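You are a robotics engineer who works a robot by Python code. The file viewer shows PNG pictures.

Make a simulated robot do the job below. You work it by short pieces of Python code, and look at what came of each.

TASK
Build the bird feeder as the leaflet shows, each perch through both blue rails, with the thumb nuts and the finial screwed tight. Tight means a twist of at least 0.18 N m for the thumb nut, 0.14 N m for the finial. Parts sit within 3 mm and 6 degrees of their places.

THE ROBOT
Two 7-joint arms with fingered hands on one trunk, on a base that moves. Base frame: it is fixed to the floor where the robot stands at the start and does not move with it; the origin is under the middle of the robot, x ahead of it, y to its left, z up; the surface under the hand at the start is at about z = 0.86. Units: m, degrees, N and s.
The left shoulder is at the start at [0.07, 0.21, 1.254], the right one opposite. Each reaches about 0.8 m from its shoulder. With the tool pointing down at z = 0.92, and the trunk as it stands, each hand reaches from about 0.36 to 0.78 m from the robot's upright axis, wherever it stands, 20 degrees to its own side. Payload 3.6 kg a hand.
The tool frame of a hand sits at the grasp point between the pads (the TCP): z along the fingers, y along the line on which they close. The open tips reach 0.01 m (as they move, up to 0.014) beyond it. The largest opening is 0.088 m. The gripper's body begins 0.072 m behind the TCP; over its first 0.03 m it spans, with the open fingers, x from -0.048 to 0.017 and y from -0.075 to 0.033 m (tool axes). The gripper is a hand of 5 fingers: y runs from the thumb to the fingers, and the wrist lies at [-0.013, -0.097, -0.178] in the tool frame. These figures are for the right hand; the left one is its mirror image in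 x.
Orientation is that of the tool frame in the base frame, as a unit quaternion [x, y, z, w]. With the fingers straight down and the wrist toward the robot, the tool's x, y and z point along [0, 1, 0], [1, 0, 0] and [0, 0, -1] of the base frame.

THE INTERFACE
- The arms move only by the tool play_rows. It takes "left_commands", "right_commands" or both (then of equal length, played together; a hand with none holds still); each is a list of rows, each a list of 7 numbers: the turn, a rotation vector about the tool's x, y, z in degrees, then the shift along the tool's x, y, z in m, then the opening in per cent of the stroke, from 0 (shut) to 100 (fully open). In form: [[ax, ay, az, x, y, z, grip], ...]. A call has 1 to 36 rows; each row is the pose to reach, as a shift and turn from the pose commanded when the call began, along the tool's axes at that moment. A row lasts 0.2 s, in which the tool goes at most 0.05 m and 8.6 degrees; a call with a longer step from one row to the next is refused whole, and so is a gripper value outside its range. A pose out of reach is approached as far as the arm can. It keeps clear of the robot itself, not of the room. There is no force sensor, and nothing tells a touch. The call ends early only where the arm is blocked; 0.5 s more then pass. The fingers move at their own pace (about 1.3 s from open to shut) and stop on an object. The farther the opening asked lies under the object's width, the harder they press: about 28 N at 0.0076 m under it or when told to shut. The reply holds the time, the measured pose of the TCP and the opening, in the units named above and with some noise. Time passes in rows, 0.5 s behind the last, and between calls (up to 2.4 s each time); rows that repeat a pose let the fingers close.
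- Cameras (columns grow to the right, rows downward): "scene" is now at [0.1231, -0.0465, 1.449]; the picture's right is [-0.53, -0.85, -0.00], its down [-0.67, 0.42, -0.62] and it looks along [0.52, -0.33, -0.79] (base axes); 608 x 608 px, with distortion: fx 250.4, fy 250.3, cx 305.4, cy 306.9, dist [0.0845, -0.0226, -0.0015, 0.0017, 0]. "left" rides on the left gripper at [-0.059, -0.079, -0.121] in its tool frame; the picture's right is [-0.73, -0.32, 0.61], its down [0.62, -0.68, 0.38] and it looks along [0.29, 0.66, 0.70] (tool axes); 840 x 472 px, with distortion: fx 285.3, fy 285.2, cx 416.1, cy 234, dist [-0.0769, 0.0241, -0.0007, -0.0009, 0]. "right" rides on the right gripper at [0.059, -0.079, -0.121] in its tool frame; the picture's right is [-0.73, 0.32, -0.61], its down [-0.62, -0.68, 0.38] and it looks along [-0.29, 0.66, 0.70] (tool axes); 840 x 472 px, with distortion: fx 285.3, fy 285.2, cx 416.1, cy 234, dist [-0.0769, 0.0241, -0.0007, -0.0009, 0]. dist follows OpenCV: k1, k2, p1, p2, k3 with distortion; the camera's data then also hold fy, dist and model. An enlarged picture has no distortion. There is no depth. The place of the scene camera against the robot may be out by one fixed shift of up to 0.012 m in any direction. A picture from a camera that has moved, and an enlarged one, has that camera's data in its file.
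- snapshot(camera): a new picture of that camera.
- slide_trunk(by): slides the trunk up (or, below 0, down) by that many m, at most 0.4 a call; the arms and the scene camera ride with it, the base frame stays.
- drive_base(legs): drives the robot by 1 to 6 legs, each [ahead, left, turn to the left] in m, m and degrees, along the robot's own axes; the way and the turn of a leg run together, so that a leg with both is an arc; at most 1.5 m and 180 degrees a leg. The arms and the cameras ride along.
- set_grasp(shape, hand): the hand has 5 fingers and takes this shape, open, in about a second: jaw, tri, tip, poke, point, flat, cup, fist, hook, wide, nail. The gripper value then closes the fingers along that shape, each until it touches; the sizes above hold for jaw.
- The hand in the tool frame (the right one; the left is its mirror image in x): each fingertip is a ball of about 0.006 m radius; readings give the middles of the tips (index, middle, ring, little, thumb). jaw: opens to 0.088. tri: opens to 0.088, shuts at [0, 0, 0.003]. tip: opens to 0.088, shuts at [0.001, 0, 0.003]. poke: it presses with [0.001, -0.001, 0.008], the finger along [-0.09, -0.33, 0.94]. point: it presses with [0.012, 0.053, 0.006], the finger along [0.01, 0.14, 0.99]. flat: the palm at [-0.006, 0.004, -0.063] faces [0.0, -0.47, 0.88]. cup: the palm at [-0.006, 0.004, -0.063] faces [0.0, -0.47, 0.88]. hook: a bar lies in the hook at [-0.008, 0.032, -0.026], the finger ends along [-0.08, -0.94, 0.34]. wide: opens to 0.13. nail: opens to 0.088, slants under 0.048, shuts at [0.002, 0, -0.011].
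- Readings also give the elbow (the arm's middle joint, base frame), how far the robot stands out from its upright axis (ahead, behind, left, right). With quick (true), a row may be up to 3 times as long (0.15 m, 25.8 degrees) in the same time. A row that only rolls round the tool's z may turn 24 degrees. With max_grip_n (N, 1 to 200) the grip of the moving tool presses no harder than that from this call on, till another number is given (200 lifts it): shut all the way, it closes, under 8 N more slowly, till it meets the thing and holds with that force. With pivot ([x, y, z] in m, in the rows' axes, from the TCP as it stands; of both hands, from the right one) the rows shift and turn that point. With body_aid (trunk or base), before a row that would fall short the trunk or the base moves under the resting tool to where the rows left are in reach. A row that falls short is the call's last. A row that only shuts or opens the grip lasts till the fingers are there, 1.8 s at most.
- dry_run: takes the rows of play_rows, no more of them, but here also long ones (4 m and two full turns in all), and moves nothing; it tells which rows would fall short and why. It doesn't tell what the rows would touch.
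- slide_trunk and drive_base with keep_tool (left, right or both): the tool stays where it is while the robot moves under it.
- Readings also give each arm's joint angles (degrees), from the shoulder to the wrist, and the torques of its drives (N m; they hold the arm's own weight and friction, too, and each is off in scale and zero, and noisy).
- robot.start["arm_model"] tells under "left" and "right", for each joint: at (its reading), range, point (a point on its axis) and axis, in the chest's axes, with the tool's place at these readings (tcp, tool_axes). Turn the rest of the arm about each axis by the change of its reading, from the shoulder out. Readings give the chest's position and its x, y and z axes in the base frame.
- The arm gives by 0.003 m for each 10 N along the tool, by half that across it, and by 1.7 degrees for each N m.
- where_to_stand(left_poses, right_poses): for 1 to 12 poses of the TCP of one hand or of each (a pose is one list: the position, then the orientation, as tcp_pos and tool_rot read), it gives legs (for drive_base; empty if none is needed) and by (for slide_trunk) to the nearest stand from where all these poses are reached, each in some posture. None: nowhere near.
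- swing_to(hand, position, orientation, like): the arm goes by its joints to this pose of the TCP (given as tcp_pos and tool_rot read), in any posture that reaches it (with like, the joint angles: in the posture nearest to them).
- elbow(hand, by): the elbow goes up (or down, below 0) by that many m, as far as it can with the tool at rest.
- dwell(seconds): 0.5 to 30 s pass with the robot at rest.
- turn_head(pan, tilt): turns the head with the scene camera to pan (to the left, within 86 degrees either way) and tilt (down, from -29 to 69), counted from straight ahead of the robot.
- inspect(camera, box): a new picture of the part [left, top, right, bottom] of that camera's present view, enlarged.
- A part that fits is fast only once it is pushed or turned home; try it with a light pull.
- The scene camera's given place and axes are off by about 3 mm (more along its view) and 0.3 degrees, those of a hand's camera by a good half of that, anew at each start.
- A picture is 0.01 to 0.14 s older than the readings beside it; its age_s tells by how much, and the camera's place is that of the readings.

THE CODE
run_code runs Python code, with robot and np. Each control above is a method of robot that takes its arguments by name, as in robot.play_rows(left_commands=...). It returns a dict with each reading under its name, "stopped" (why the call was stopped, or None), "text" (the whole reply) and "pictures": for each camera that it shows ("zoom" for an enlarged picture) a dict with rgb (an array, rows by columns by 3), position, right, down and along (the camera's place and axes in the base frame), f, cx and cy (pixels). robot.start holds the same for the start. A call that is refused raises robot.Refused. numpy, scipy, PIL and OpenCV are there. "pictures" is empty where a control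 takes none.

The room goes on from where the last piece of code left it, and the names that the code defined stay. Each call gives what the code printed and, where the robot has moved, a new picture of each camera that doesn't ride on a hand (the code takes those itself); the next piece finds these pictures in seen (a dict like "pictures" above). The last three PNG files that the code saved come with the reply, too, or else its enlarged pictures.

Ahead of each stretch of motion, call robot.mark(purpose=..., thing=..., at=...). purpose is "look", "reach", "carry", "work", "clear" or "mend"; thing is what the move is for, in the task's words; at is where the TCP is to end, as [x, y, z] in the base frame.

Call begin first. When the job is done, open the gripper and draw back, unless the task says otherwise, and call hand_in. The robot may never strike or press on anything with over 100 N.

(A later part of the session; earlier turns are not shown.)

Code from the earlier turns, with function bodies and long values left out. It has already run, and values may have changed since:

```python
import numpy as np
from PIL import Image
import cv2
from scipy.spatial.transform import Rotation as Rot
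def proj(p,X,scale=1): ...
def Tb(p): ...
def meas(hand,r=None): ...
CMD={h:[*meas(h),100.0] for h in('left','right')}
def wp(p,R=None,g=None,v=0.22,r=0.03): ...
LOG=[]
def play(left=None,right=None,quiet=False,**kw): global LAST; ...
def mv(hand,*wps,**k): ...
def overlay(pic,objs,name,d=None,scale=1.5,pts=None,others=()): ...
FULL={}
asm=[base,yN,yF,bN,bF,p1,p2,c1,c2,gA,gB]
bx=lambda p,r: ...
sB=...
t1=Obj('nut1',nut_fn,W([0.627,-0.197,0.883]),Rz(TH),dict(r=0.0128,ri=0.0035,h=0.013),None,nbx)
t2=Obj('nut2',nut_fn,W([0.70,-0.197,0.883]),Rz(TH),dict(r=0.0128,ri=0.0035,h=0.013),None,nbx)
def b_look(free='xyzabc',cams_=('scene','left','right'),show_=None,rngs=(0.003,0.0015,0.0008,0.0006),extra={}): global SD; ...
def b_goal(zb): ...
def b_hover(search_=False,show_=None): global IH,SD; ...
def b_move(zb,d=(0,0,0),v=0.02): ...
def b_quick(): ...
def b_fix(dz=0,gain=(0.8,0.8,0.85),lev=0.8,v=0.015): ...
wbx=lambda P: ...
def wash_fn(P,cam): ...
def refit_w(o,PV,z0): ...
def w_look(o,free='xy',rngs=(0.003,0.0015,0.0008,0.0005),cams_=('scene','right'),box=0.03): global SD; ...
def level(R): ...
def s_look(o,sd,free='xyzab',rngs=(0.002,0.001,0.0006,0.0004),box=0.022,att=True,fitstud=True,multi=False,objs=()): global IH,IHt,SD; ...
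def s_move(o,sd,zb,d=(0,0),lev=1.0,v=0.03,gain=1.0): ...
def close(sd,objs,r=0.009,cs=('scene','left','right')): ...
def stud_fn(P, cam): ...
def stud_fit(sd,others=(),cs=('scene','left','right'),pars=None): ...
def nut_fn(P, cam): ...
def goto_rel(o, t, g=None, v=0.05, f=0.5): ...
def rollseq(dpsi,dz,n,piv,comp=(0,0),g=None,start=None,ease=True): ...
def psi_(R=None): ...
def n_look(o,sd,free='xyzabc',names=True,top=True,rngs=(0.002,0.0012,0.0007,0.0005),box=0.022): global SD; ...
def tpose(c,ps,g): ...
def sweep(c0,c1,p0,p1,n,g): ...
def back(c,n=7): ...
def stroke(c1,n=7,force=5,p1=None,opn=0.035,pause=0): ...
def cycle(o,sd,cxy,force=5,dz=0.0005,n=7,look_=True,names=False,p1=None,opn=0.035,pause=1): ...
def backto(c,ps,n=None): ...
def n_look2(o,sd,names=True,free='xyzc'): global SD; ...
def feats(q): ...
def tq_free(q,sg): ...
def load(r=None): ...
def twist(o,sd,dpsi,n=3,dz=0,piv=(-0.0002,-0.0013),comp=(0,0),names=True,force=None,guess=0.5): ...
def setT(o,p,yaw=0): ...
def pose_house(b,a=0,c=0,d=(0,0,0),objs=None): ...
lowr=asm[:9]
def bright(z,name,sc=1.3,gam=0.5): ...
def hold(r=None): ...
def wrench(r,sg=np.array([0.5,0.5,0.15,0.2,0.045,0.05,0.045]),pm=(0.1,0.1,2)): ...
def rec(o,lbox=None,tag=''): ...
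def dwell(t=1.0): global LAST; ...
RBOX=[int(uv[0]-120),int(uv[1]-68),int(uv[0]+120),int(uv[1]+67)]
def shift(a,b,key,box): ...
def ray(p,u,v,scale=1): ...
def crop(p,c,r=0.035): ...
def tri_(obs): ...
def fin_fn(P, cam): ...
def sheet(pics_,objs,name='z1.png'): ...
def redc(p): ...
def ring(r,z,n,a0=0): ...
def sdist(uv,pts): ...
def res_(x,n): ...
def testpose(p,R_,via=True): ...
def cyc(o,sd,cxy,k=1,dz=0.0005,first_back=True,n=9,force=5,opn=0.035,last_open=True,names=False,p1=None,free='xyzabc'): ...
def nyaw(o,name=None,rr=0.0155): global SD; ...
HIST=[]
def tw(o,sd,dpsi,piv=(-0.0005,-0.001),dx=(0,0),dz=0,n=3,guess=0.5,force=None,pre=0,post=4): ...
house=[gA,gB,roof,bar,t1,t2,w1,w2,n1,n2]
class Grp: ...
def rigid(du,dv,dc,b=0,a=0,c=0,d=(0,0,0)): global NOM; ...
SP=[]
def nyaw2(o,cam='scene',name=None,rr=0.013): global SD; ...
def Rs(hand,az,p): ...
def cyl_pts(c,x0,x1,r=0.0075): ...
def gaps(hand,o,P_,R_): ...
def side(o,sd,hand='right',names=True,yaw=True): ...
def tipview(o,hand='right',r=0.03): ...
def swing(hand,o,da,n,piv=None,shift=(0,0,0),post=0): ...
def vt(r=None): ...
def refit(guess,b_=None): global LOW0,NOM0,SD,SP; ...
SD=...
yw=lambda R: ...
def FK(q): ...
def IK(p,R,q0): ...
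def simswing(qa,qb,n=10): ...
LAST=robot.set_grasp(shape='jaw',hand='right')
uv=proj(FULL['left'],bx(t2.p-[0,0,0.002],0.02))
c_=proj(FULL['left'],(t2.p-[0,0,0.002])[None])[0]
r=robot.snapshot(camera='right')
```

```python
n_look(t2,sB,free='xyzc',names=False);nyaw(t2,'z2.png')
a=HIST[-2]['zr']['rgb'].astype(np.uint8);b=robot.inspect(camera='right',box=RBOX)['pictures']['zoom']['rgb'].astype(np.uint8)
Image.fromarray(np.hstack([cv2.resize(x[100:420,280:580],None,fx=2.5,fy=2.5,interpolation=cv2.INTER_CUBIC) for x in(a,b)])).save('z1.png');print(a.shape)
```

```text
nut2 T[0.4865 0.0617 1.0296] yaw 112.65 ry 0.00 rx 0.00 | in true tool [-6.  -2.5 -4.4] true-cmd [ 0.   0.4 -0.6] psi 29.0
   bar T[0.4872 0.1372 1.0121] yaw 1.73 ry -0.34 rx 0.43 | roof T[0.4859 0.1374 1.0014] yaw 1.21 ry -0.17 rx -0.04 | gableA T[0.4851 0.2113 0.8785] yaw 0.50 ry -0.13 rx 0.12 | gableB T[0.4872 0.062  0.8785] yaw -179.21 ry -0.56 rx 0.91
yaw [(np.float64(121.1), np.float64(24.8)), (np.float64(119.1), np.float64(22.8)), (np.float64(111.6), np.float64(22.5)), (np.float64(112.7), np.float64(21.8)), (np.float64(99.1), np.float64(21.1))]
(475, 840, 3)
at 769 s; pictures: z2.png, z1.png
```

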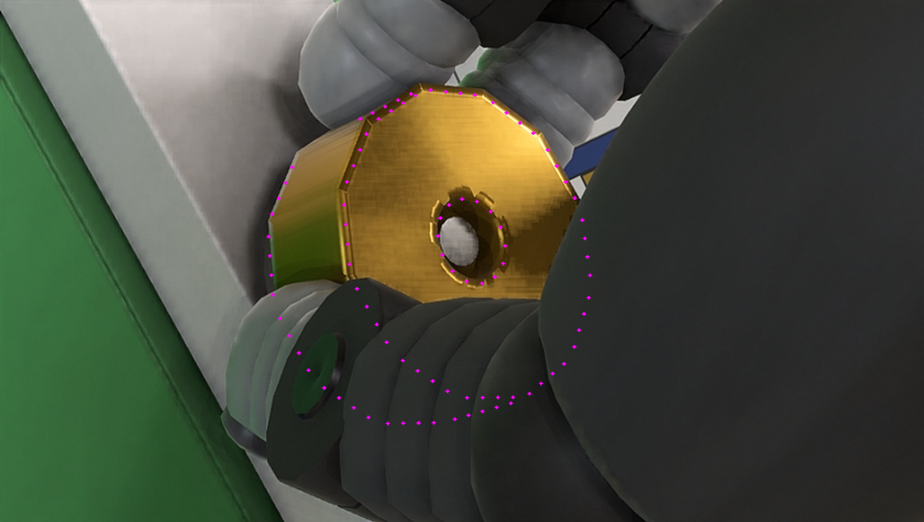

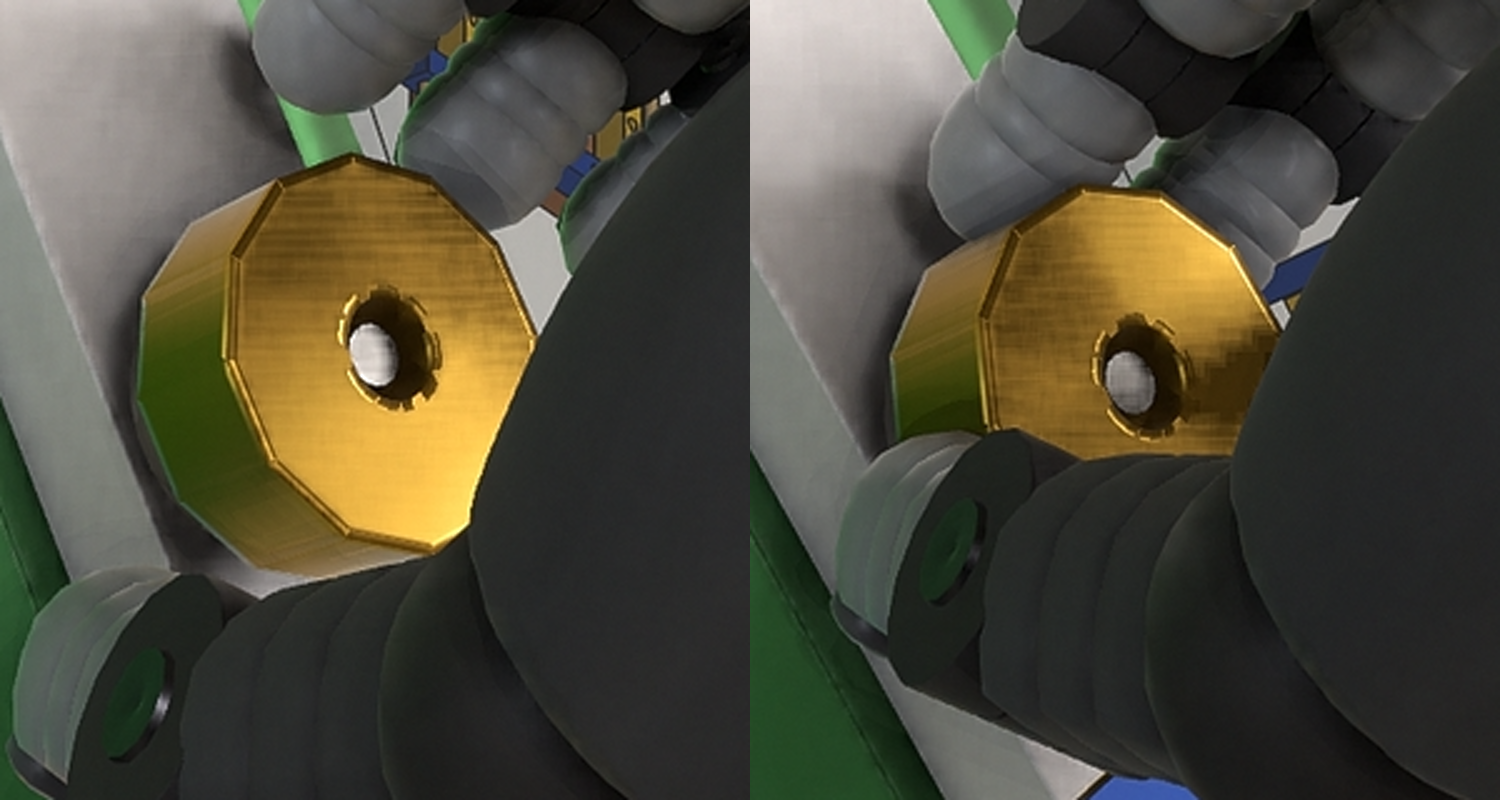

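```python
tw(t2,sB,-12,piv=(-0.0052,-0.0012),dx=(0,0.0006),n=2,guess=0.1,force=21,pre=0,post=2);print(np.array(LAST['right_fingertips'])*1000)
```

```text
t 770.5
nut2 T[0.4868 0.0621 1.0299] yaw 118.28 ry 0.00 rx 0.00 | in true tool [-7.3 -3.3 -3.4] true-cmd [0.5 1.8 0.7] psi 17.0
   bar T[0.487  0.138  1.0118] yaw 2.13 ry -0.57 rx 0.50 | roof T[0.4848 0.1376 1.0021] yaw 0.70 ry -0.08 rx 0.17 | gableA T[0.485  0.211  0.8785] yaw 0.50 ry -0.40 rx 0.56 | gableB T[0.4872 0.0619 0.8785] yaw -179.20 ry -0.50 rx 0.82
yaw [(np.float64(107.6), np.float64(7.7)), (np.float64(119.6), np.float64(7.0)), (np.float64(121.3), np.float64(6.8)), (np.float64(119.5), np.float64(6.3)), (np.float64(133.2), np.float64(5.8))]
dt [-0.7   0.5  -1.04  0.34  0.45 -0.38 -0.2 ] F [-2.3 -2.5  0.5] M [ 0.091  0.015 -0.129] sd 0.036
tips [[10.8, 4.0], [-8.7, 7.2], [5.9, 0.8]] centre [ 2.1 12. ] R 11.8 open 0.0057
[[ 10.8   4.    2.1]
 [ -8.7   7.2   1.4]
 [-23.3   3.2  -0.9]
 [-36.7   5.   -9.7]
 [  5.9   0.8  -3.3]]
at 770 s; pictures: scene, z2.png, z1.png
```

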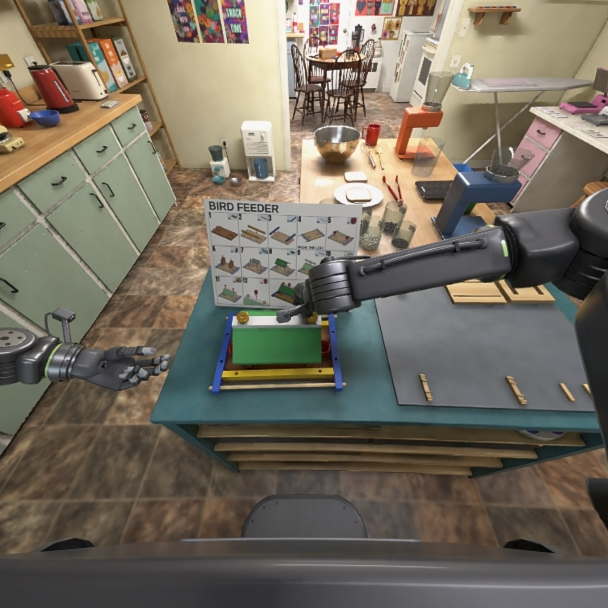

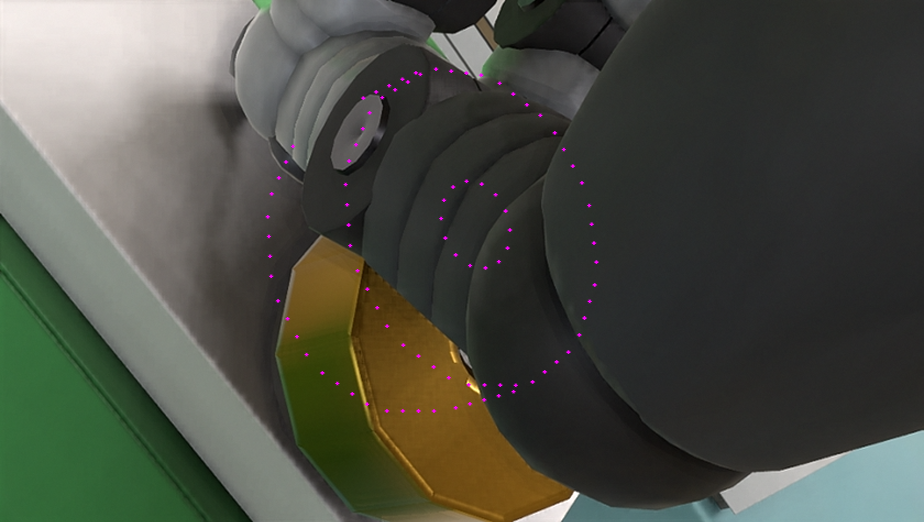

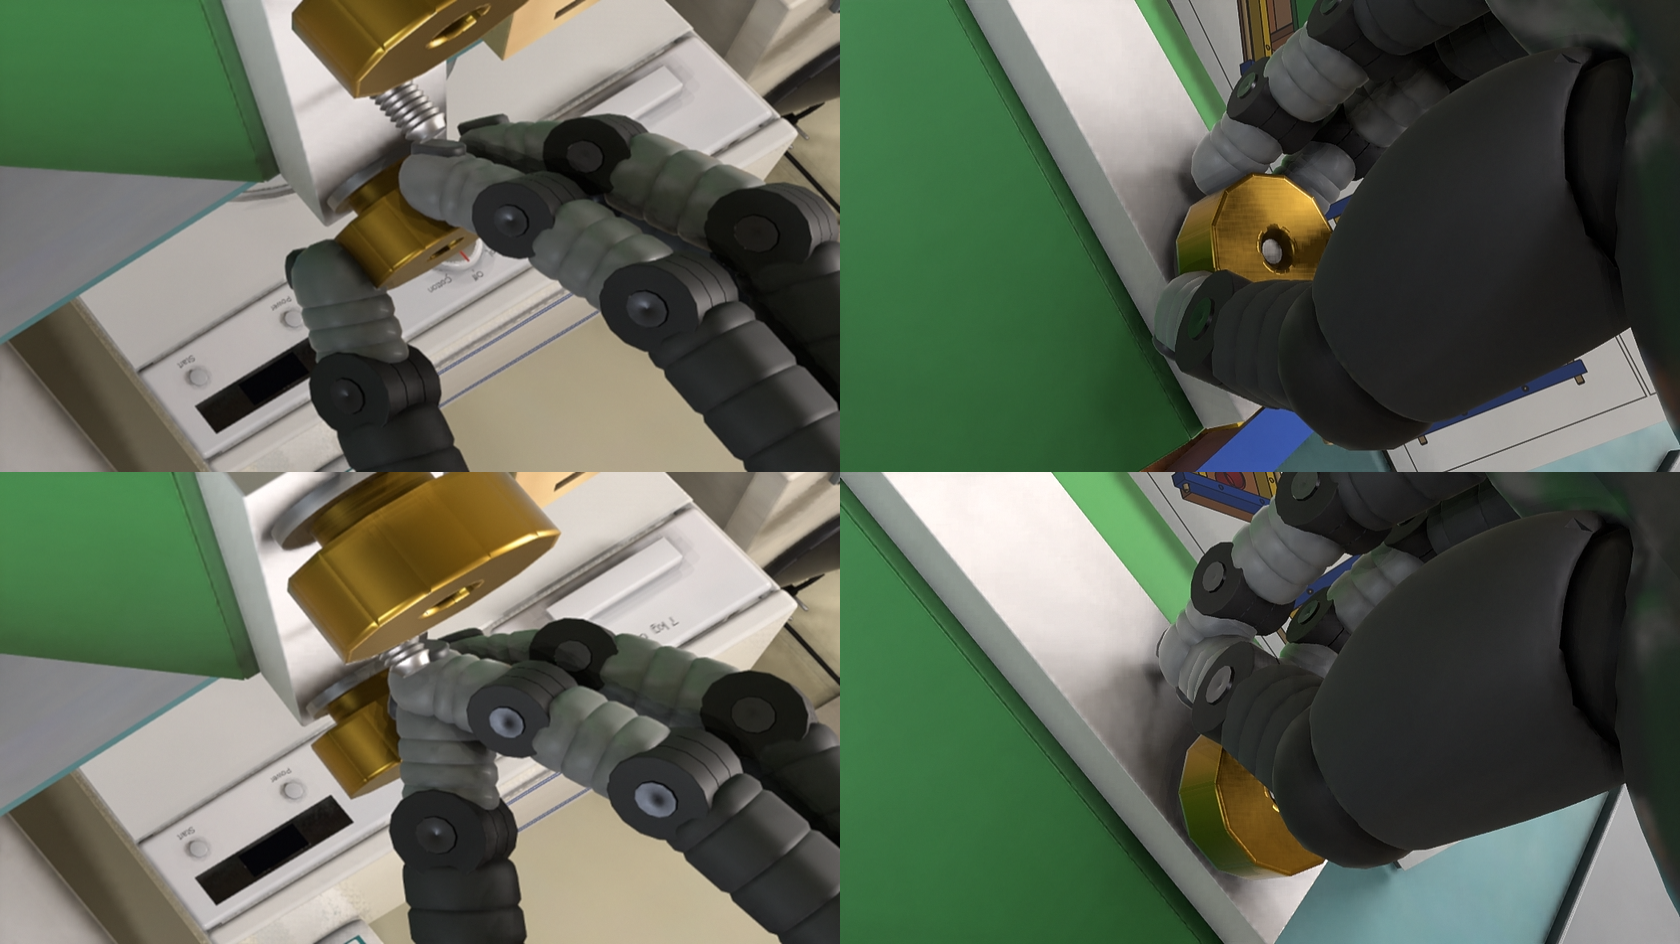

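```python
robot.mark(purpose='mend',thing='right thumb nut',at=[float(x) for x in CMD['right'][0]])
G=refit((0.0026,0.021,0.8))
for j,(z,c) in enumerate(SP): overlay(z,asm+[t1,t2],f'z{j+1}.png',SD[c],scale=1.5)
print([o.name for o in house],[o.name for o in lowr])
```

```text
shift 0.0029 0.022 0.77 resid mm [-0.2 -0.6  0.1  0.3 -0.3  0.4  0.3  0.1 -0.1  0.1 -0.  -0.3 -0.2  0.2  0.4 -0.2]
['gableA', 'gableB', 'roof', 'bar', 'nut1', 'nut2', 'wash1', 'wash2', 'pane1', 'pane2'] ['base', 'yN', 'yF', 'bN', 'bF', 'p1', 'p2', 'cup1', 'cup2']
at 770 s; pictures: z1.png, z2.png, z3.png
```

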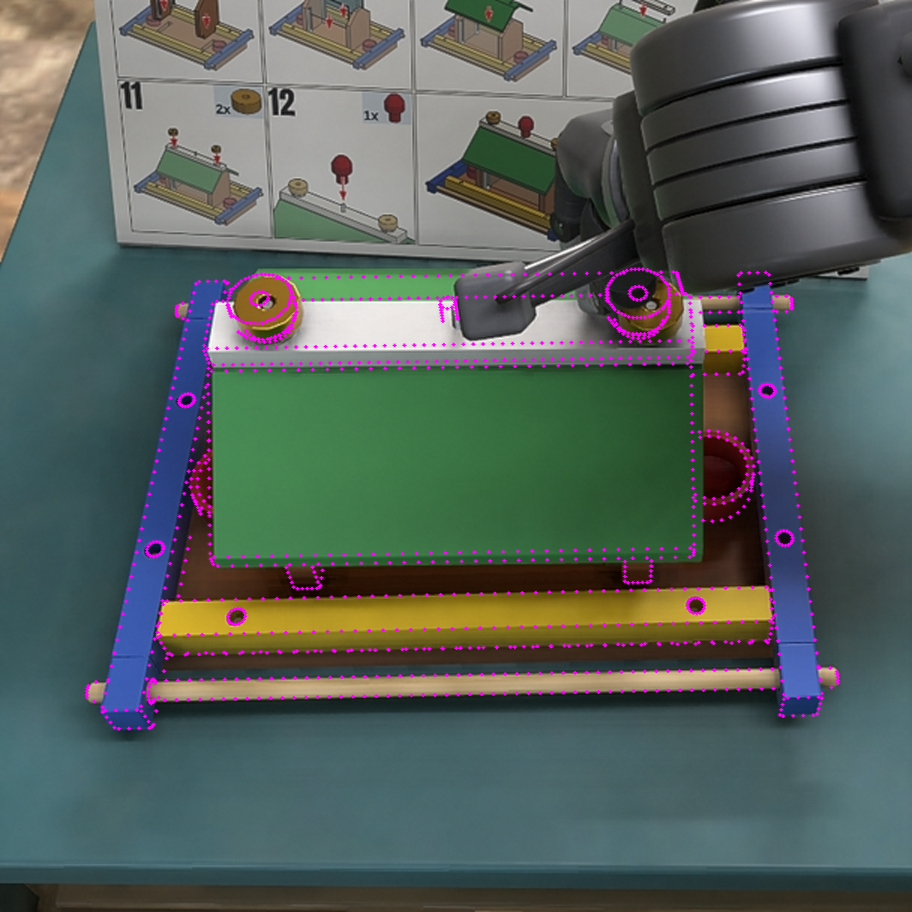

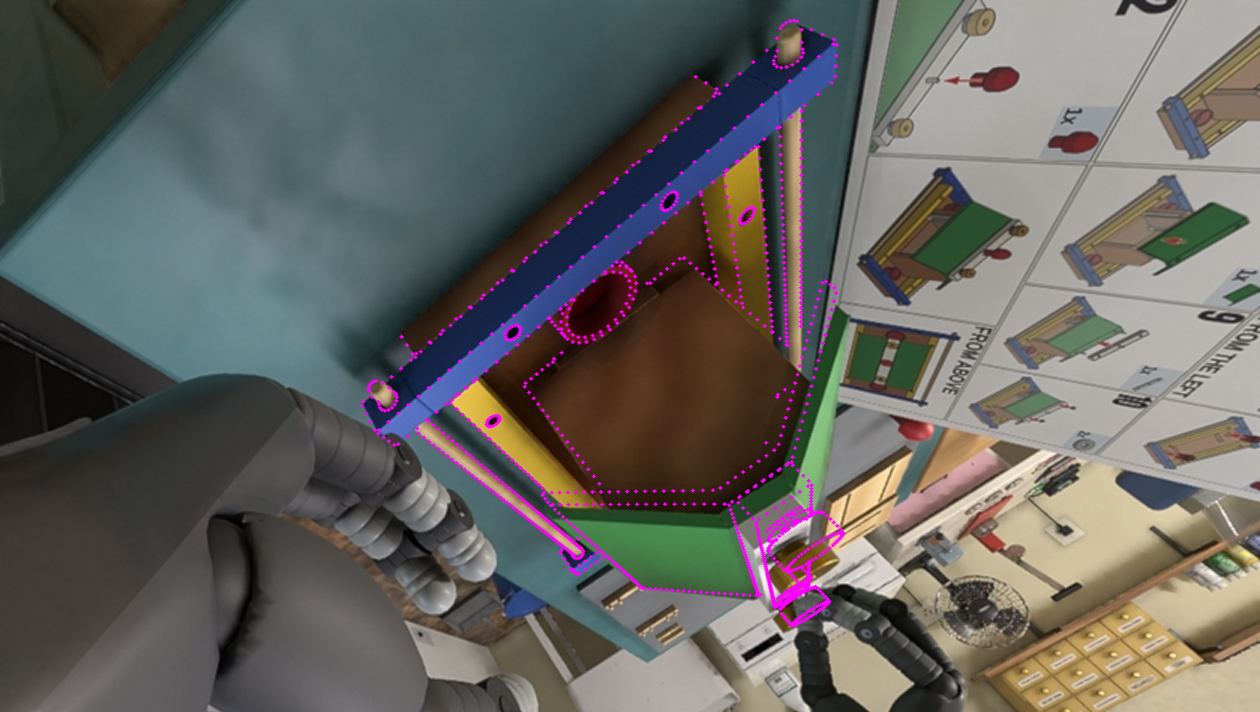

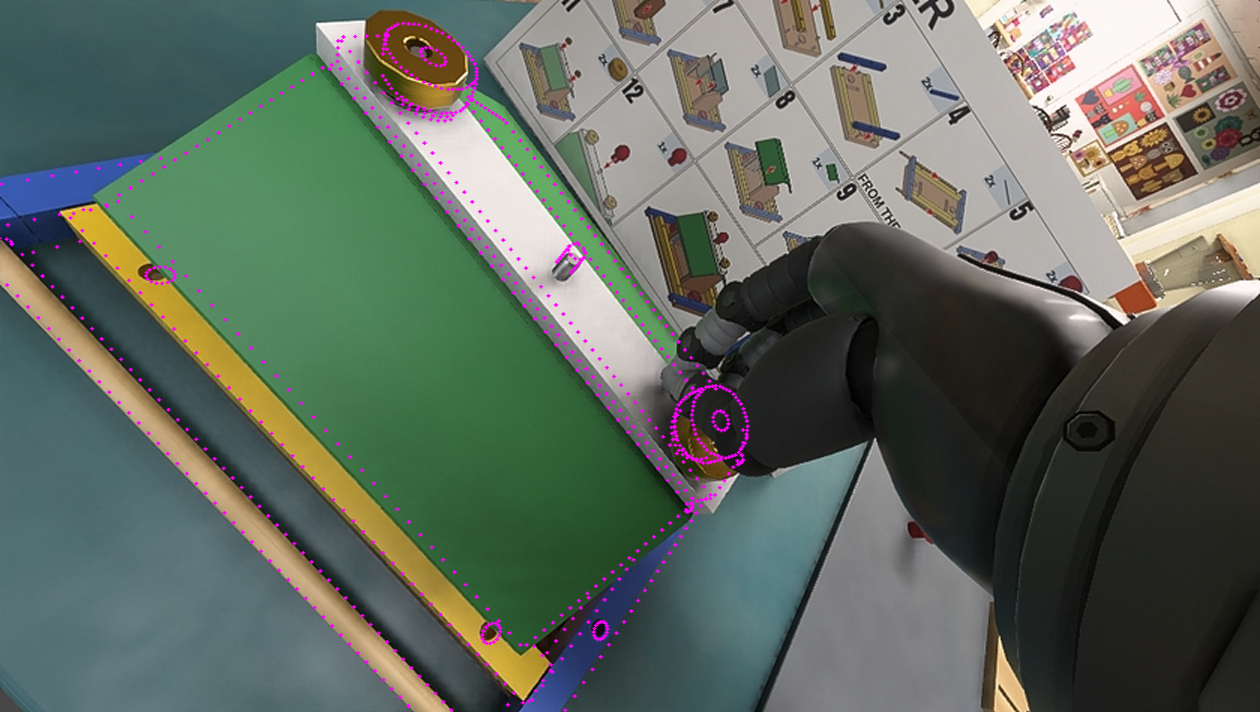

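```python
P,R,g=CMD['right']
s=mv('right',wp(P+R@[0.011,0.008,0],R,0,v=0.012,r=0.003),wp(P+R@[0.012,0.009,-0.022],R,0,v=0.06))
play(right=s,max_grip_n=10)
G=refit((0.0028,0.0225,0.8))
for j,(z,c) in enumerate(SP): overlay(z,asm+[t1,t2],f'z{j+1}.png',SD[c],scale=1.5)
for i,h in enumerate(HIST):
    w,s_=wrench(h['r'],sg=np.array([0.25,0.25,0.09,0.1,0.02,0.02,0.018]),pm=(0.06,0.06,2));print(i,round(h['psi']),w[:3].round(1),w[3:].round(3),s_[5].round(3))
```

```text
t 772.6 stopped: None
  right T [0.4922 0.0817 1.0461] err mm [-0.3 -0.6 -1.7] deg [-0.05  0.15 -0.19] open 0.0 q [101.1, 24.4, -108.2, 115.1, 55.0, -65.8, 85.3] tq [19.06, -0.1, 4.38, -0.66, -0.24, -0.03, -0.03]
shift 0.0024 0.0216 0.89 resid mm [-0.5 -0.8  0.5  0.7 -0.3 -0.2  0.4  0.4 -0.4  0.2  0.1  0.1  0.   0.4  0.1 -0.9]
0 40 [ 1.   0.  -1.2] [-0.001 -0.034  0.03 ] 0.035
1 26 [ 0.  -0.1 -2.1] [ 0.042  0.101 -0.008] 0.035
2 8 [-0.2 -0.1 -1.9] [0.014 0.042 0.028] 0.036
3 -14 [-1.8  1.2 -1.5] [0.075 0.027 0.058] 0.035
4 -32 [-0.3  0.4 -1.8] [0.039 0.065 0.124] 0.034
5 -47 [ 1.  -0.3 -0.3] [0.023 0.059 0.125] 0.033
6 22 [ 0.1 -0.6  2.3] [-0.027 -0.078  0.096] 0.035
7 10 [-0.6 -1.1  1.3] [-0.042 -0.05   0.246] 0.036
8 10 [-0.   0.   0.3] [-0.014  0.017 -0.026] 0.036
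9 10 [ 0.4 -0.4 -0.8] [-0.083 -0.019  0.074] 0.036
10 -2 [-0.8  0.5 -0.9] [-0.016  0.112  0.118] 0.036
11 -12 [ 1.1 -1.6 -0.4] [-0.034  0.02   0.016] 0.035
12 -12 [ 1.1 -1.6 -0.4] [-0.034  0.02   0.016] 0.035
13 39 [0.3 0.9 0.9] [-0.007 -0.045  0.018] 0.035
14 29 [-2.3 -1.8 -1.5] [ 0.012  0.007 -0.012] 0.035
15 17 [-2.3 -2.5  0.5] [ 0.091  0.015 -0.129] 0.036
at 773 s; pictures: scene, z1.png, z2.png, z3.png
```

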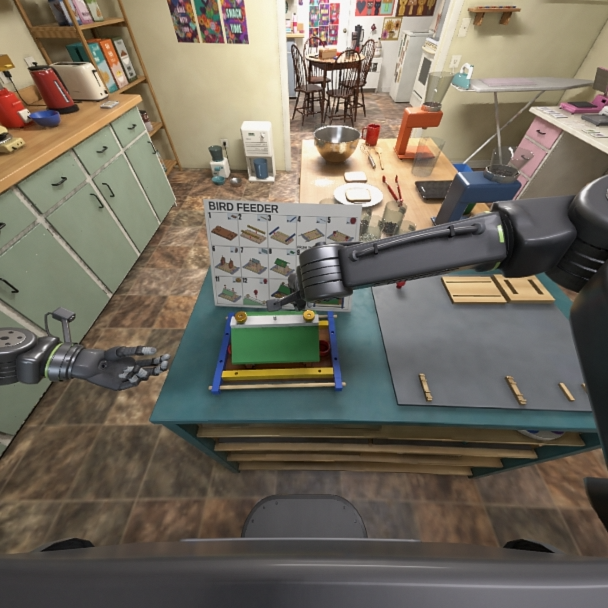

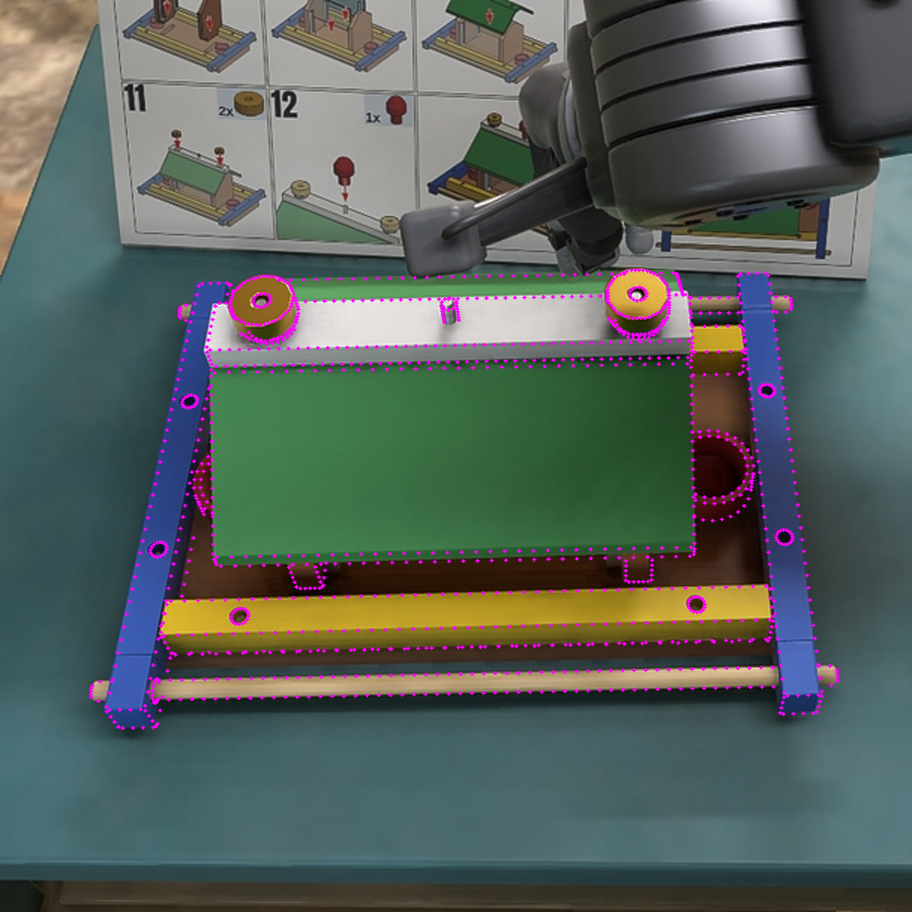

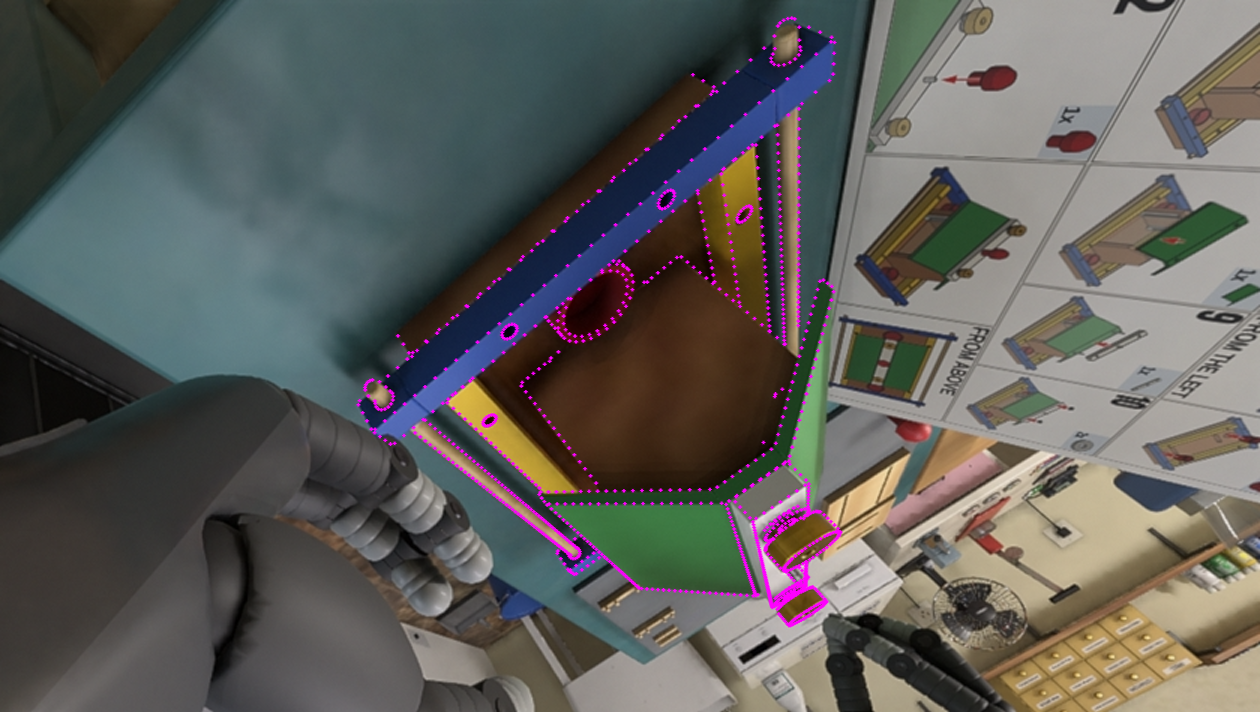

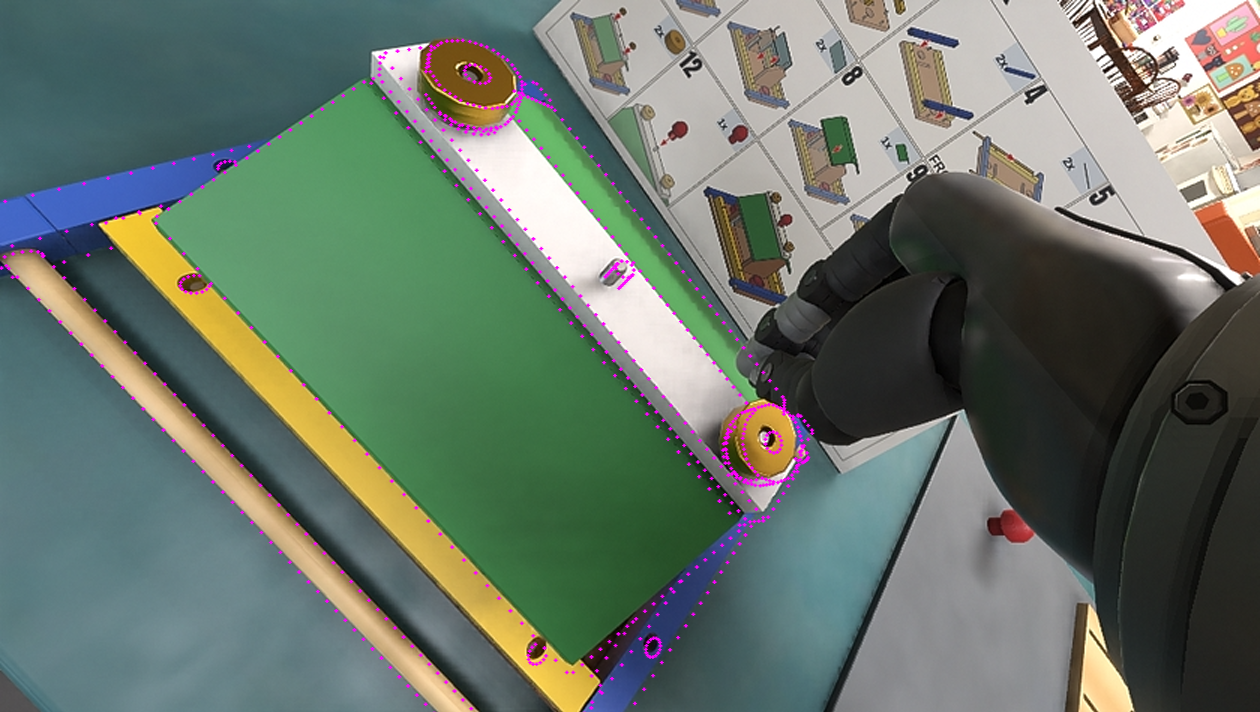

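```python
for k,(r,c) in enumerate(LOG):
    if r['time']>520 and r['right_opening']<0.0215 and c['right'][1][2,2]<-0.99 and Tb(c['right'][0])[2]<1.035 and Tb(c['right'][0])[2]>1.02:
        w,s_=wrench(r,sg=np.array([0.35,0.35,0.1,0.12,0.028,0.028,0.025]),pm=(0.05,0.05,2));q=np.array(r['right_joint angles']);dt=np.array(r['right_joint torques'])-tq_free(q,np.zeros(7));ft=np.array(r['right_fingertips'])*1000
        p,R=meas('right',r);a=np.degrees(Rot.from_matrix(c['right'][1].T@R).as_rotvec());e=c['right'][1].T@(p-c['right'][0])*1000
        print(k,r['time'],'v%.3f'%Tb(c['right'][0])[1],'psi %.0f'%psi_(c['right'][1]),'op',r['right_opening'],'t7 %.2f'%dt[6],'F',w[:3].round(1),'M',w[3:].round(2),'rot',a.round(2),'I',ft[0,:2],'M',ft[1,:2],'T',ft[4])
```

```text
226 569.1 v0.188 psi -5 op 0.0179 t7 0.07 F [-0.2 -0.3 -0.6] M [-0.02  0.01  0.08] rot [-0.25 -0.03 -0.16] I [ 8.5 10.9] M [-8.3 15. ] T [ -0.5 -17.7   2.3]
230 575.3 v0.189 psi 70 op 0.018 t7 0.01 F [ 0.4 -0.9 -2.4] M [-0.04 -0.04 -0.01] rot [-0.11 -0.32 -0.13] I [ 7.1 14.6] M [-7.1 13.7] T [  0.  -16.    2.2]
231 576.5 v0.189 psi 50 op 0.0176 t7 0.11 F [ 0.3 -0.1 -2.2] M [-0.03 -0.05  0.12] rot [-0.1   0.06  0.  ] I [ 7.1 14.6] M [-7.1 13.7] T [ -0.4 -15.9   2.2]
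232 577.7 v0.188 psi 30 op 0.0175 t7 -0.01 F [-0.   0.1 -0.7] M [ 0.03 -0.02  0.01] rot [-0.15 -0.18 -0.37] I [ 7.1 14.6] M [-7.9 13.1] T [  0.  -16.2   2. ]
233 579.1 v0.187 psi -5 op 0.0163 t7 0.01 F [-0.6  0.1  0.8] M [ 0.   -0.03  0.07] rot [-0.06  0.1  -0.25] I [ 7.1 14.6] M [-6.1 12.5] T [  0.  -16.2   2. ]
236 585.4 v0.189 psi 126 op 0.0159 t7 -0.01 F [-0.   0.4 -0.3] M [ 0.03  0.01 -0.03] rot [ 0.11  0.02 -0.28] I [ 7.9 14.4] M [-6.9 12.8] T [ -1.5 -17.1   2.5]
237 586.7 v0.190 psi 101 op 0.0152 t7 0.12 F [-0.1  0.4 -0.1] M [ 0.01 -0.04  0.17] rot [-0.24 -0.1  -0.24] I [ 8.5 13.4] M [-6.9 12.8] T [ -2.2 -16.7   2.2]
238 587.9 v0.190 psi 86 op 0.0152 t7 0.14 F [ 0.5 -0.9 -0.4] M [0.04 0.   0.16] rot [ 0.05  0.22 -0.19] I [ 8.5 13.4] M [-6.9 12.8] T [ -1.  -16.1   1.9]
239 589.3 v0.190 psi 66 op 0.0135 t7 0.16 F [-0.2  0.7  1.3] M [ 0.05 -0.07  0.24] rot [ 0.15  0.06 -0.25] I [ 5.  12.9] M [-8.6 11. ] T [ -1.6 -17.    2.8]
240 590.7 v0.190 psi 46 op 0.0045 t7 0.05 F [ 0.8 -1.6  0.6] M [-0.04 -0.01  0.04] rot [ 0.02  0.26 -0.4 ] I [7.3 7. ] M [-7.9  6. ] T [ 0.4 -1.7  1. ]
241 592.9 v0.190 psi 46 op 0.0 t7 -0.08 F [-0.3 -1.6 -1.5] M [ 0.02  0.02 -0.08] rot [ 0.02  0.26 -0.4 ] I [7.3 7. ] M [-8.   3.9] T [ 0.9 -0.4  0.7]
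243 596.9 v0.189 psi 20 op 0.0132 t7 0.08 F [0.8 0.  0. ] M [-0.03 -0.02  0.07] rot [ 0.08  0.08 -0.22] I [ 9.5 12.4] M [-8.8 11.5] T [ -1.  -15.9   2.6]
245 600.1 v0.191 psi 20 op 0.015 t7 -0.16 F [-1.6 -0.3 -0.9] M [ 0.08  0.02 -0.13] rot [ 0.16  0.16 -0.22] I [ 7.7 11.8] M [-7.9 13.9] T [  1.7 -15.    2. ]
246 601.4 v0.191 psi 8 op 0.0136 t7 -0.17 F [-3.7  0.   1.1] M [ 0.05  0.01 -0.06] rot [-0.23  0.1  -0.37] I [6.7 9.2] M [-4.3 16. ] T [ -2.2 -13.8   1.4]
249 605.9 v0.188 psi 38 op 0.0206 t7 0.03 F [-0.2  0.2 -0.6] M [-0.02  0.02  0.01] rot [-0.03  0.16 -0.3 ] I [ 8.  13.8] M [-7.  15.8] T [ -0.4 -16.2   1.7]
250 607.3 v0.189 psi 28 op 0.0183 t7 0.07 F [ 0.1 -0.8 -0.5] M [-0.01 -0.01  0.09] rot [-0.09  0.07 -0.33] I [ 8.  13.8] M [-7.  15.8] T [ -1.2 -14.8   1.4]
251 609.3 v0.189 psi 28 op 0.0174 t7 0.14 F [ 0.6 -0.3 -0.3] M [-0.01  0.01  0.13] rot [-0.09  0.07 -0.41] I [ 8.  13.8] M [-7.7 15.3] T [  0.5 -14.5   2. ]
252 612.0 v0.189 psi 23 op 0.0168 t7 0.15 F [-0.   0.1 -0.1] M [-0.02  0.02  0.16] rot [ 0.08  0.08 -0.38] I [ 8.  13.8] M [-7.7 14.2] T [  0.6 -14.3   1.5]
253 613.9 v0.189 psi 16 op 0.0162 t7 0.15 F [ 0.6 -0.6  0.2] M [-0.   -0.01  0.18] rot [ 0.    0.   -0.49] I [ 4.9 15.2] M [-7.7 14.2] T [ -0.1 -15.5   1.6]
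254 615.8 v0.188 psi 8 op 0.016 t7 0.19 F [ 0.5 -0.1  0.1] M [-0.01  0.02  0.2 ] rot [ 0.15 -0.18 -0.62] I [ 4.9 15.2] M [-7.7 14.2] T [ -1.5 -14.8   2. ]
255 617.7 v0.188 psi -2 op 0.0159 t7 0.22 F [ 0.  -0.5 -0.6] M [-0.04  0.04  0.22] rot [ 0.06 -0.09 -0.72] I [ 4.9 15.2] M [-7.7 14.2] T [ -3.  -14.9   2.1]
263 634.4 v0.039 psi 126 op 0.0161 t7 -0.03 F [-0.5  0.   0.1] M [ 0.02 -0.03 -0.  ] rot [-0.07 -0.02 -0.17] I [ 8.6 13.3] M [-6.7 14.5] T [ -0.8 -17.    3.3]
264 637.4 v0.037 psi -40 op 0.0161 t7 -0.04 F [-1.2 -0.  -0.1] M [ 0.01 -0.03  0.03] rot [-0.14  0.25 -0.38] I [ 8.6 13.3] M [-6.7 14.5] T [ -0.8 -17.    3.3]
268 666.5 v0.039 psi 39 op 0.0175 t7 -0.05 F [-1.6 -1.1 -2.2] M [-0.01  0.03 -0.03] rot [ 0.16  0.03 -0.42] I [ 8.2 13.2] M [-6.8 16.9] T [ -0.7 -15.8   3. ]
270 682.0 v0.039 psi 39 op 0.0205 t7 0.07 F [-0.1 -0.7 -1.3] M [-0.04 -0.03  0.07] rot [-0.12  0.23 -0.26] I [ 6.9 14.1] M [-7.1 16.2] T [ -0.5 -18.6   2. ]
272 691.3 v0.038 psi -40 op 0.0199 t7 -0.00 F [-1.2 -0.  -0.1] M [ 0.01 -0.02  0.06] rot [ 0.08  0.14 -0.35] I [ 8.3 12.9] M [-8.6 15.2] T [  2.  -17.2   1.5]
273 698.1 v0.039 psi 40 op 0.0172 t7 0.07 F [ 1.4 -0.2 -0.7] M [ 0.03 -0.01  0.06] rot [ 0.    0.   -0.27] I [ 8.  14.3] M [-6.7 12.5] T [ -0.6 -17.7   2.3]
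275 701.5 v0.039 psi 40 op 0.0176 t7 0.05 F [ 0.9  0.  -1. ] M [-0.   -0.01  0.02] rot [ 0.    0.   -0.11] I [ 7.3 14.4] M [-7.3 14.6] T [  0.4 -15.7   2.1]
276 703.2 v0.038 psi 26 op 0.0174 t7 0.07 F [ 0.4  0.1 -1.7] M [0.02 0.05 0.03] rot [-0.15 -0.17 -0.3 ] I [ 7.3 14.4] M [-7.3 14.6] T [ -0.9 -16.2   1.8]
277 704.9 v0.038 psi 8 op 0.0162 t7 0.06 F [-0.1  0.  -1.7] M [0.   0.02 0.04] rot [ 0.16 -0.02 -0.53] I [ 7.9 14.7] M [-6.6 13.4] T [ -0.9 -16.2   1.8]
278 706.6 v0.038 psi -14 op 0.0162 t7 0.03 F [-1.7  1.2 -1.2] M [0.04 0.01 0.07] rot [-0.1  -0.05 -0.56] I [ 7.9 14.7] M [-8.4 12.9] T [ -2.1 -16.1   2.5]
279 708.5 v0.039 psi -32 op 0.015 t7 0.15 F [-0.1  0.3 -1.6] M [0.01 0.03 0.14] rot [ 0.04 -0.11 -0.65] I [ 5.5 13.2] M [-8.4 12.9] T [ -2.1 -16.1   2.5]
280 710.6 v0.039 psi -47 op 0.0145 t7 0.17 F [ 1.2 -0.3 -0.1] M [0.   0.03 0.14] rot [-0.11 -0.02 -0.74] I [ 7. 13.] M [-9.4 13. ] T [ -2.8 -15.2   1.4]
282 716.0 v0.039 psi 22 op 0.0151 t7 0.01 F [-0.1 -0.8  2. ] M [-0.02 -0.04  0.07] rot [ 0.    0.   -0.41] I [ 8.9 11.2] M [-7.2 15.4] T [ -1.4 -15.5   1.5]
283 718.3 v0.039 psi 10 op 0.0125 t7 0.13 F [-0.8 -1.1  1.2] M [-0.02 -0.02  0.23] rot [ 0.07 -0.09 -0.48] I [ 8.9 11.2] M [-3.2 14.5] T [  5.4 -16.5   1.6]
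285 721.4 v0.039 psi 10 op 0.0193 t7 0.07 F [ 0.3 -0.3 -0.9] M [-0.05 -0.01  0.06] rot [ 0.07 -0.09 -0.32] I [ 7.4 14.5] M [-9.  14.9] T [  0.2 -15.    1.9]
286 723.8 v0.039 psi -2 op 0.013 t7 0.16 F [-0.4  0.6 -0.6] M [-0.02  0.05  0.15] rot [-0.03 -0.16 -0.72] I [ 8.8 12.9] M [-11.1  12.5] T [ -2.2 -14.6   3. ]
287 726.6 v0.039 psi -12 op 0.0 t7 0.05 F [ 1.2 -1.6 -0.4] M [-0.02  0.01  0.02] rot [-0.04 -0.16 -0.25] I [ 5.2 -6.9] M [ -9.6 -11. ] T [ 1.  18.2 -9.6]
288 728.9 v0.039 psi -12 op 0.0 t7 0.06 F [0.1 0.1 0.3] M [-0.03  0.02  0.04] rot [-0.04 -0.16 -0.25] I [7.2 0. ] M [-7.6 -7.7] T [ 0.5 11.9 -5.2]
301 769.0 v0.068 psi 29 op 0.0141 t7 -0.08 F [-2.3 -1.8 -1.4] M [ 0.01  0.   -0.01] rot [ 0.07  0.09 -0.15] I [ 5.9 10.7] M [-9.4 14.5] T [  0.  -15.3   2.4]
302 770.5 v0.068 psi 17 op 0.0057 t7 -0.20 F [-2.3 -2.7  0.5] M [ 0.05  0.01 -0.12] rot [ 0.08 -0.08  0.19] I [10.8  4. ] M [-8.7  7.2] T [ 5.9  0.8 -3.3]
at 773 s; pictures: none, as the robot has not moved
```

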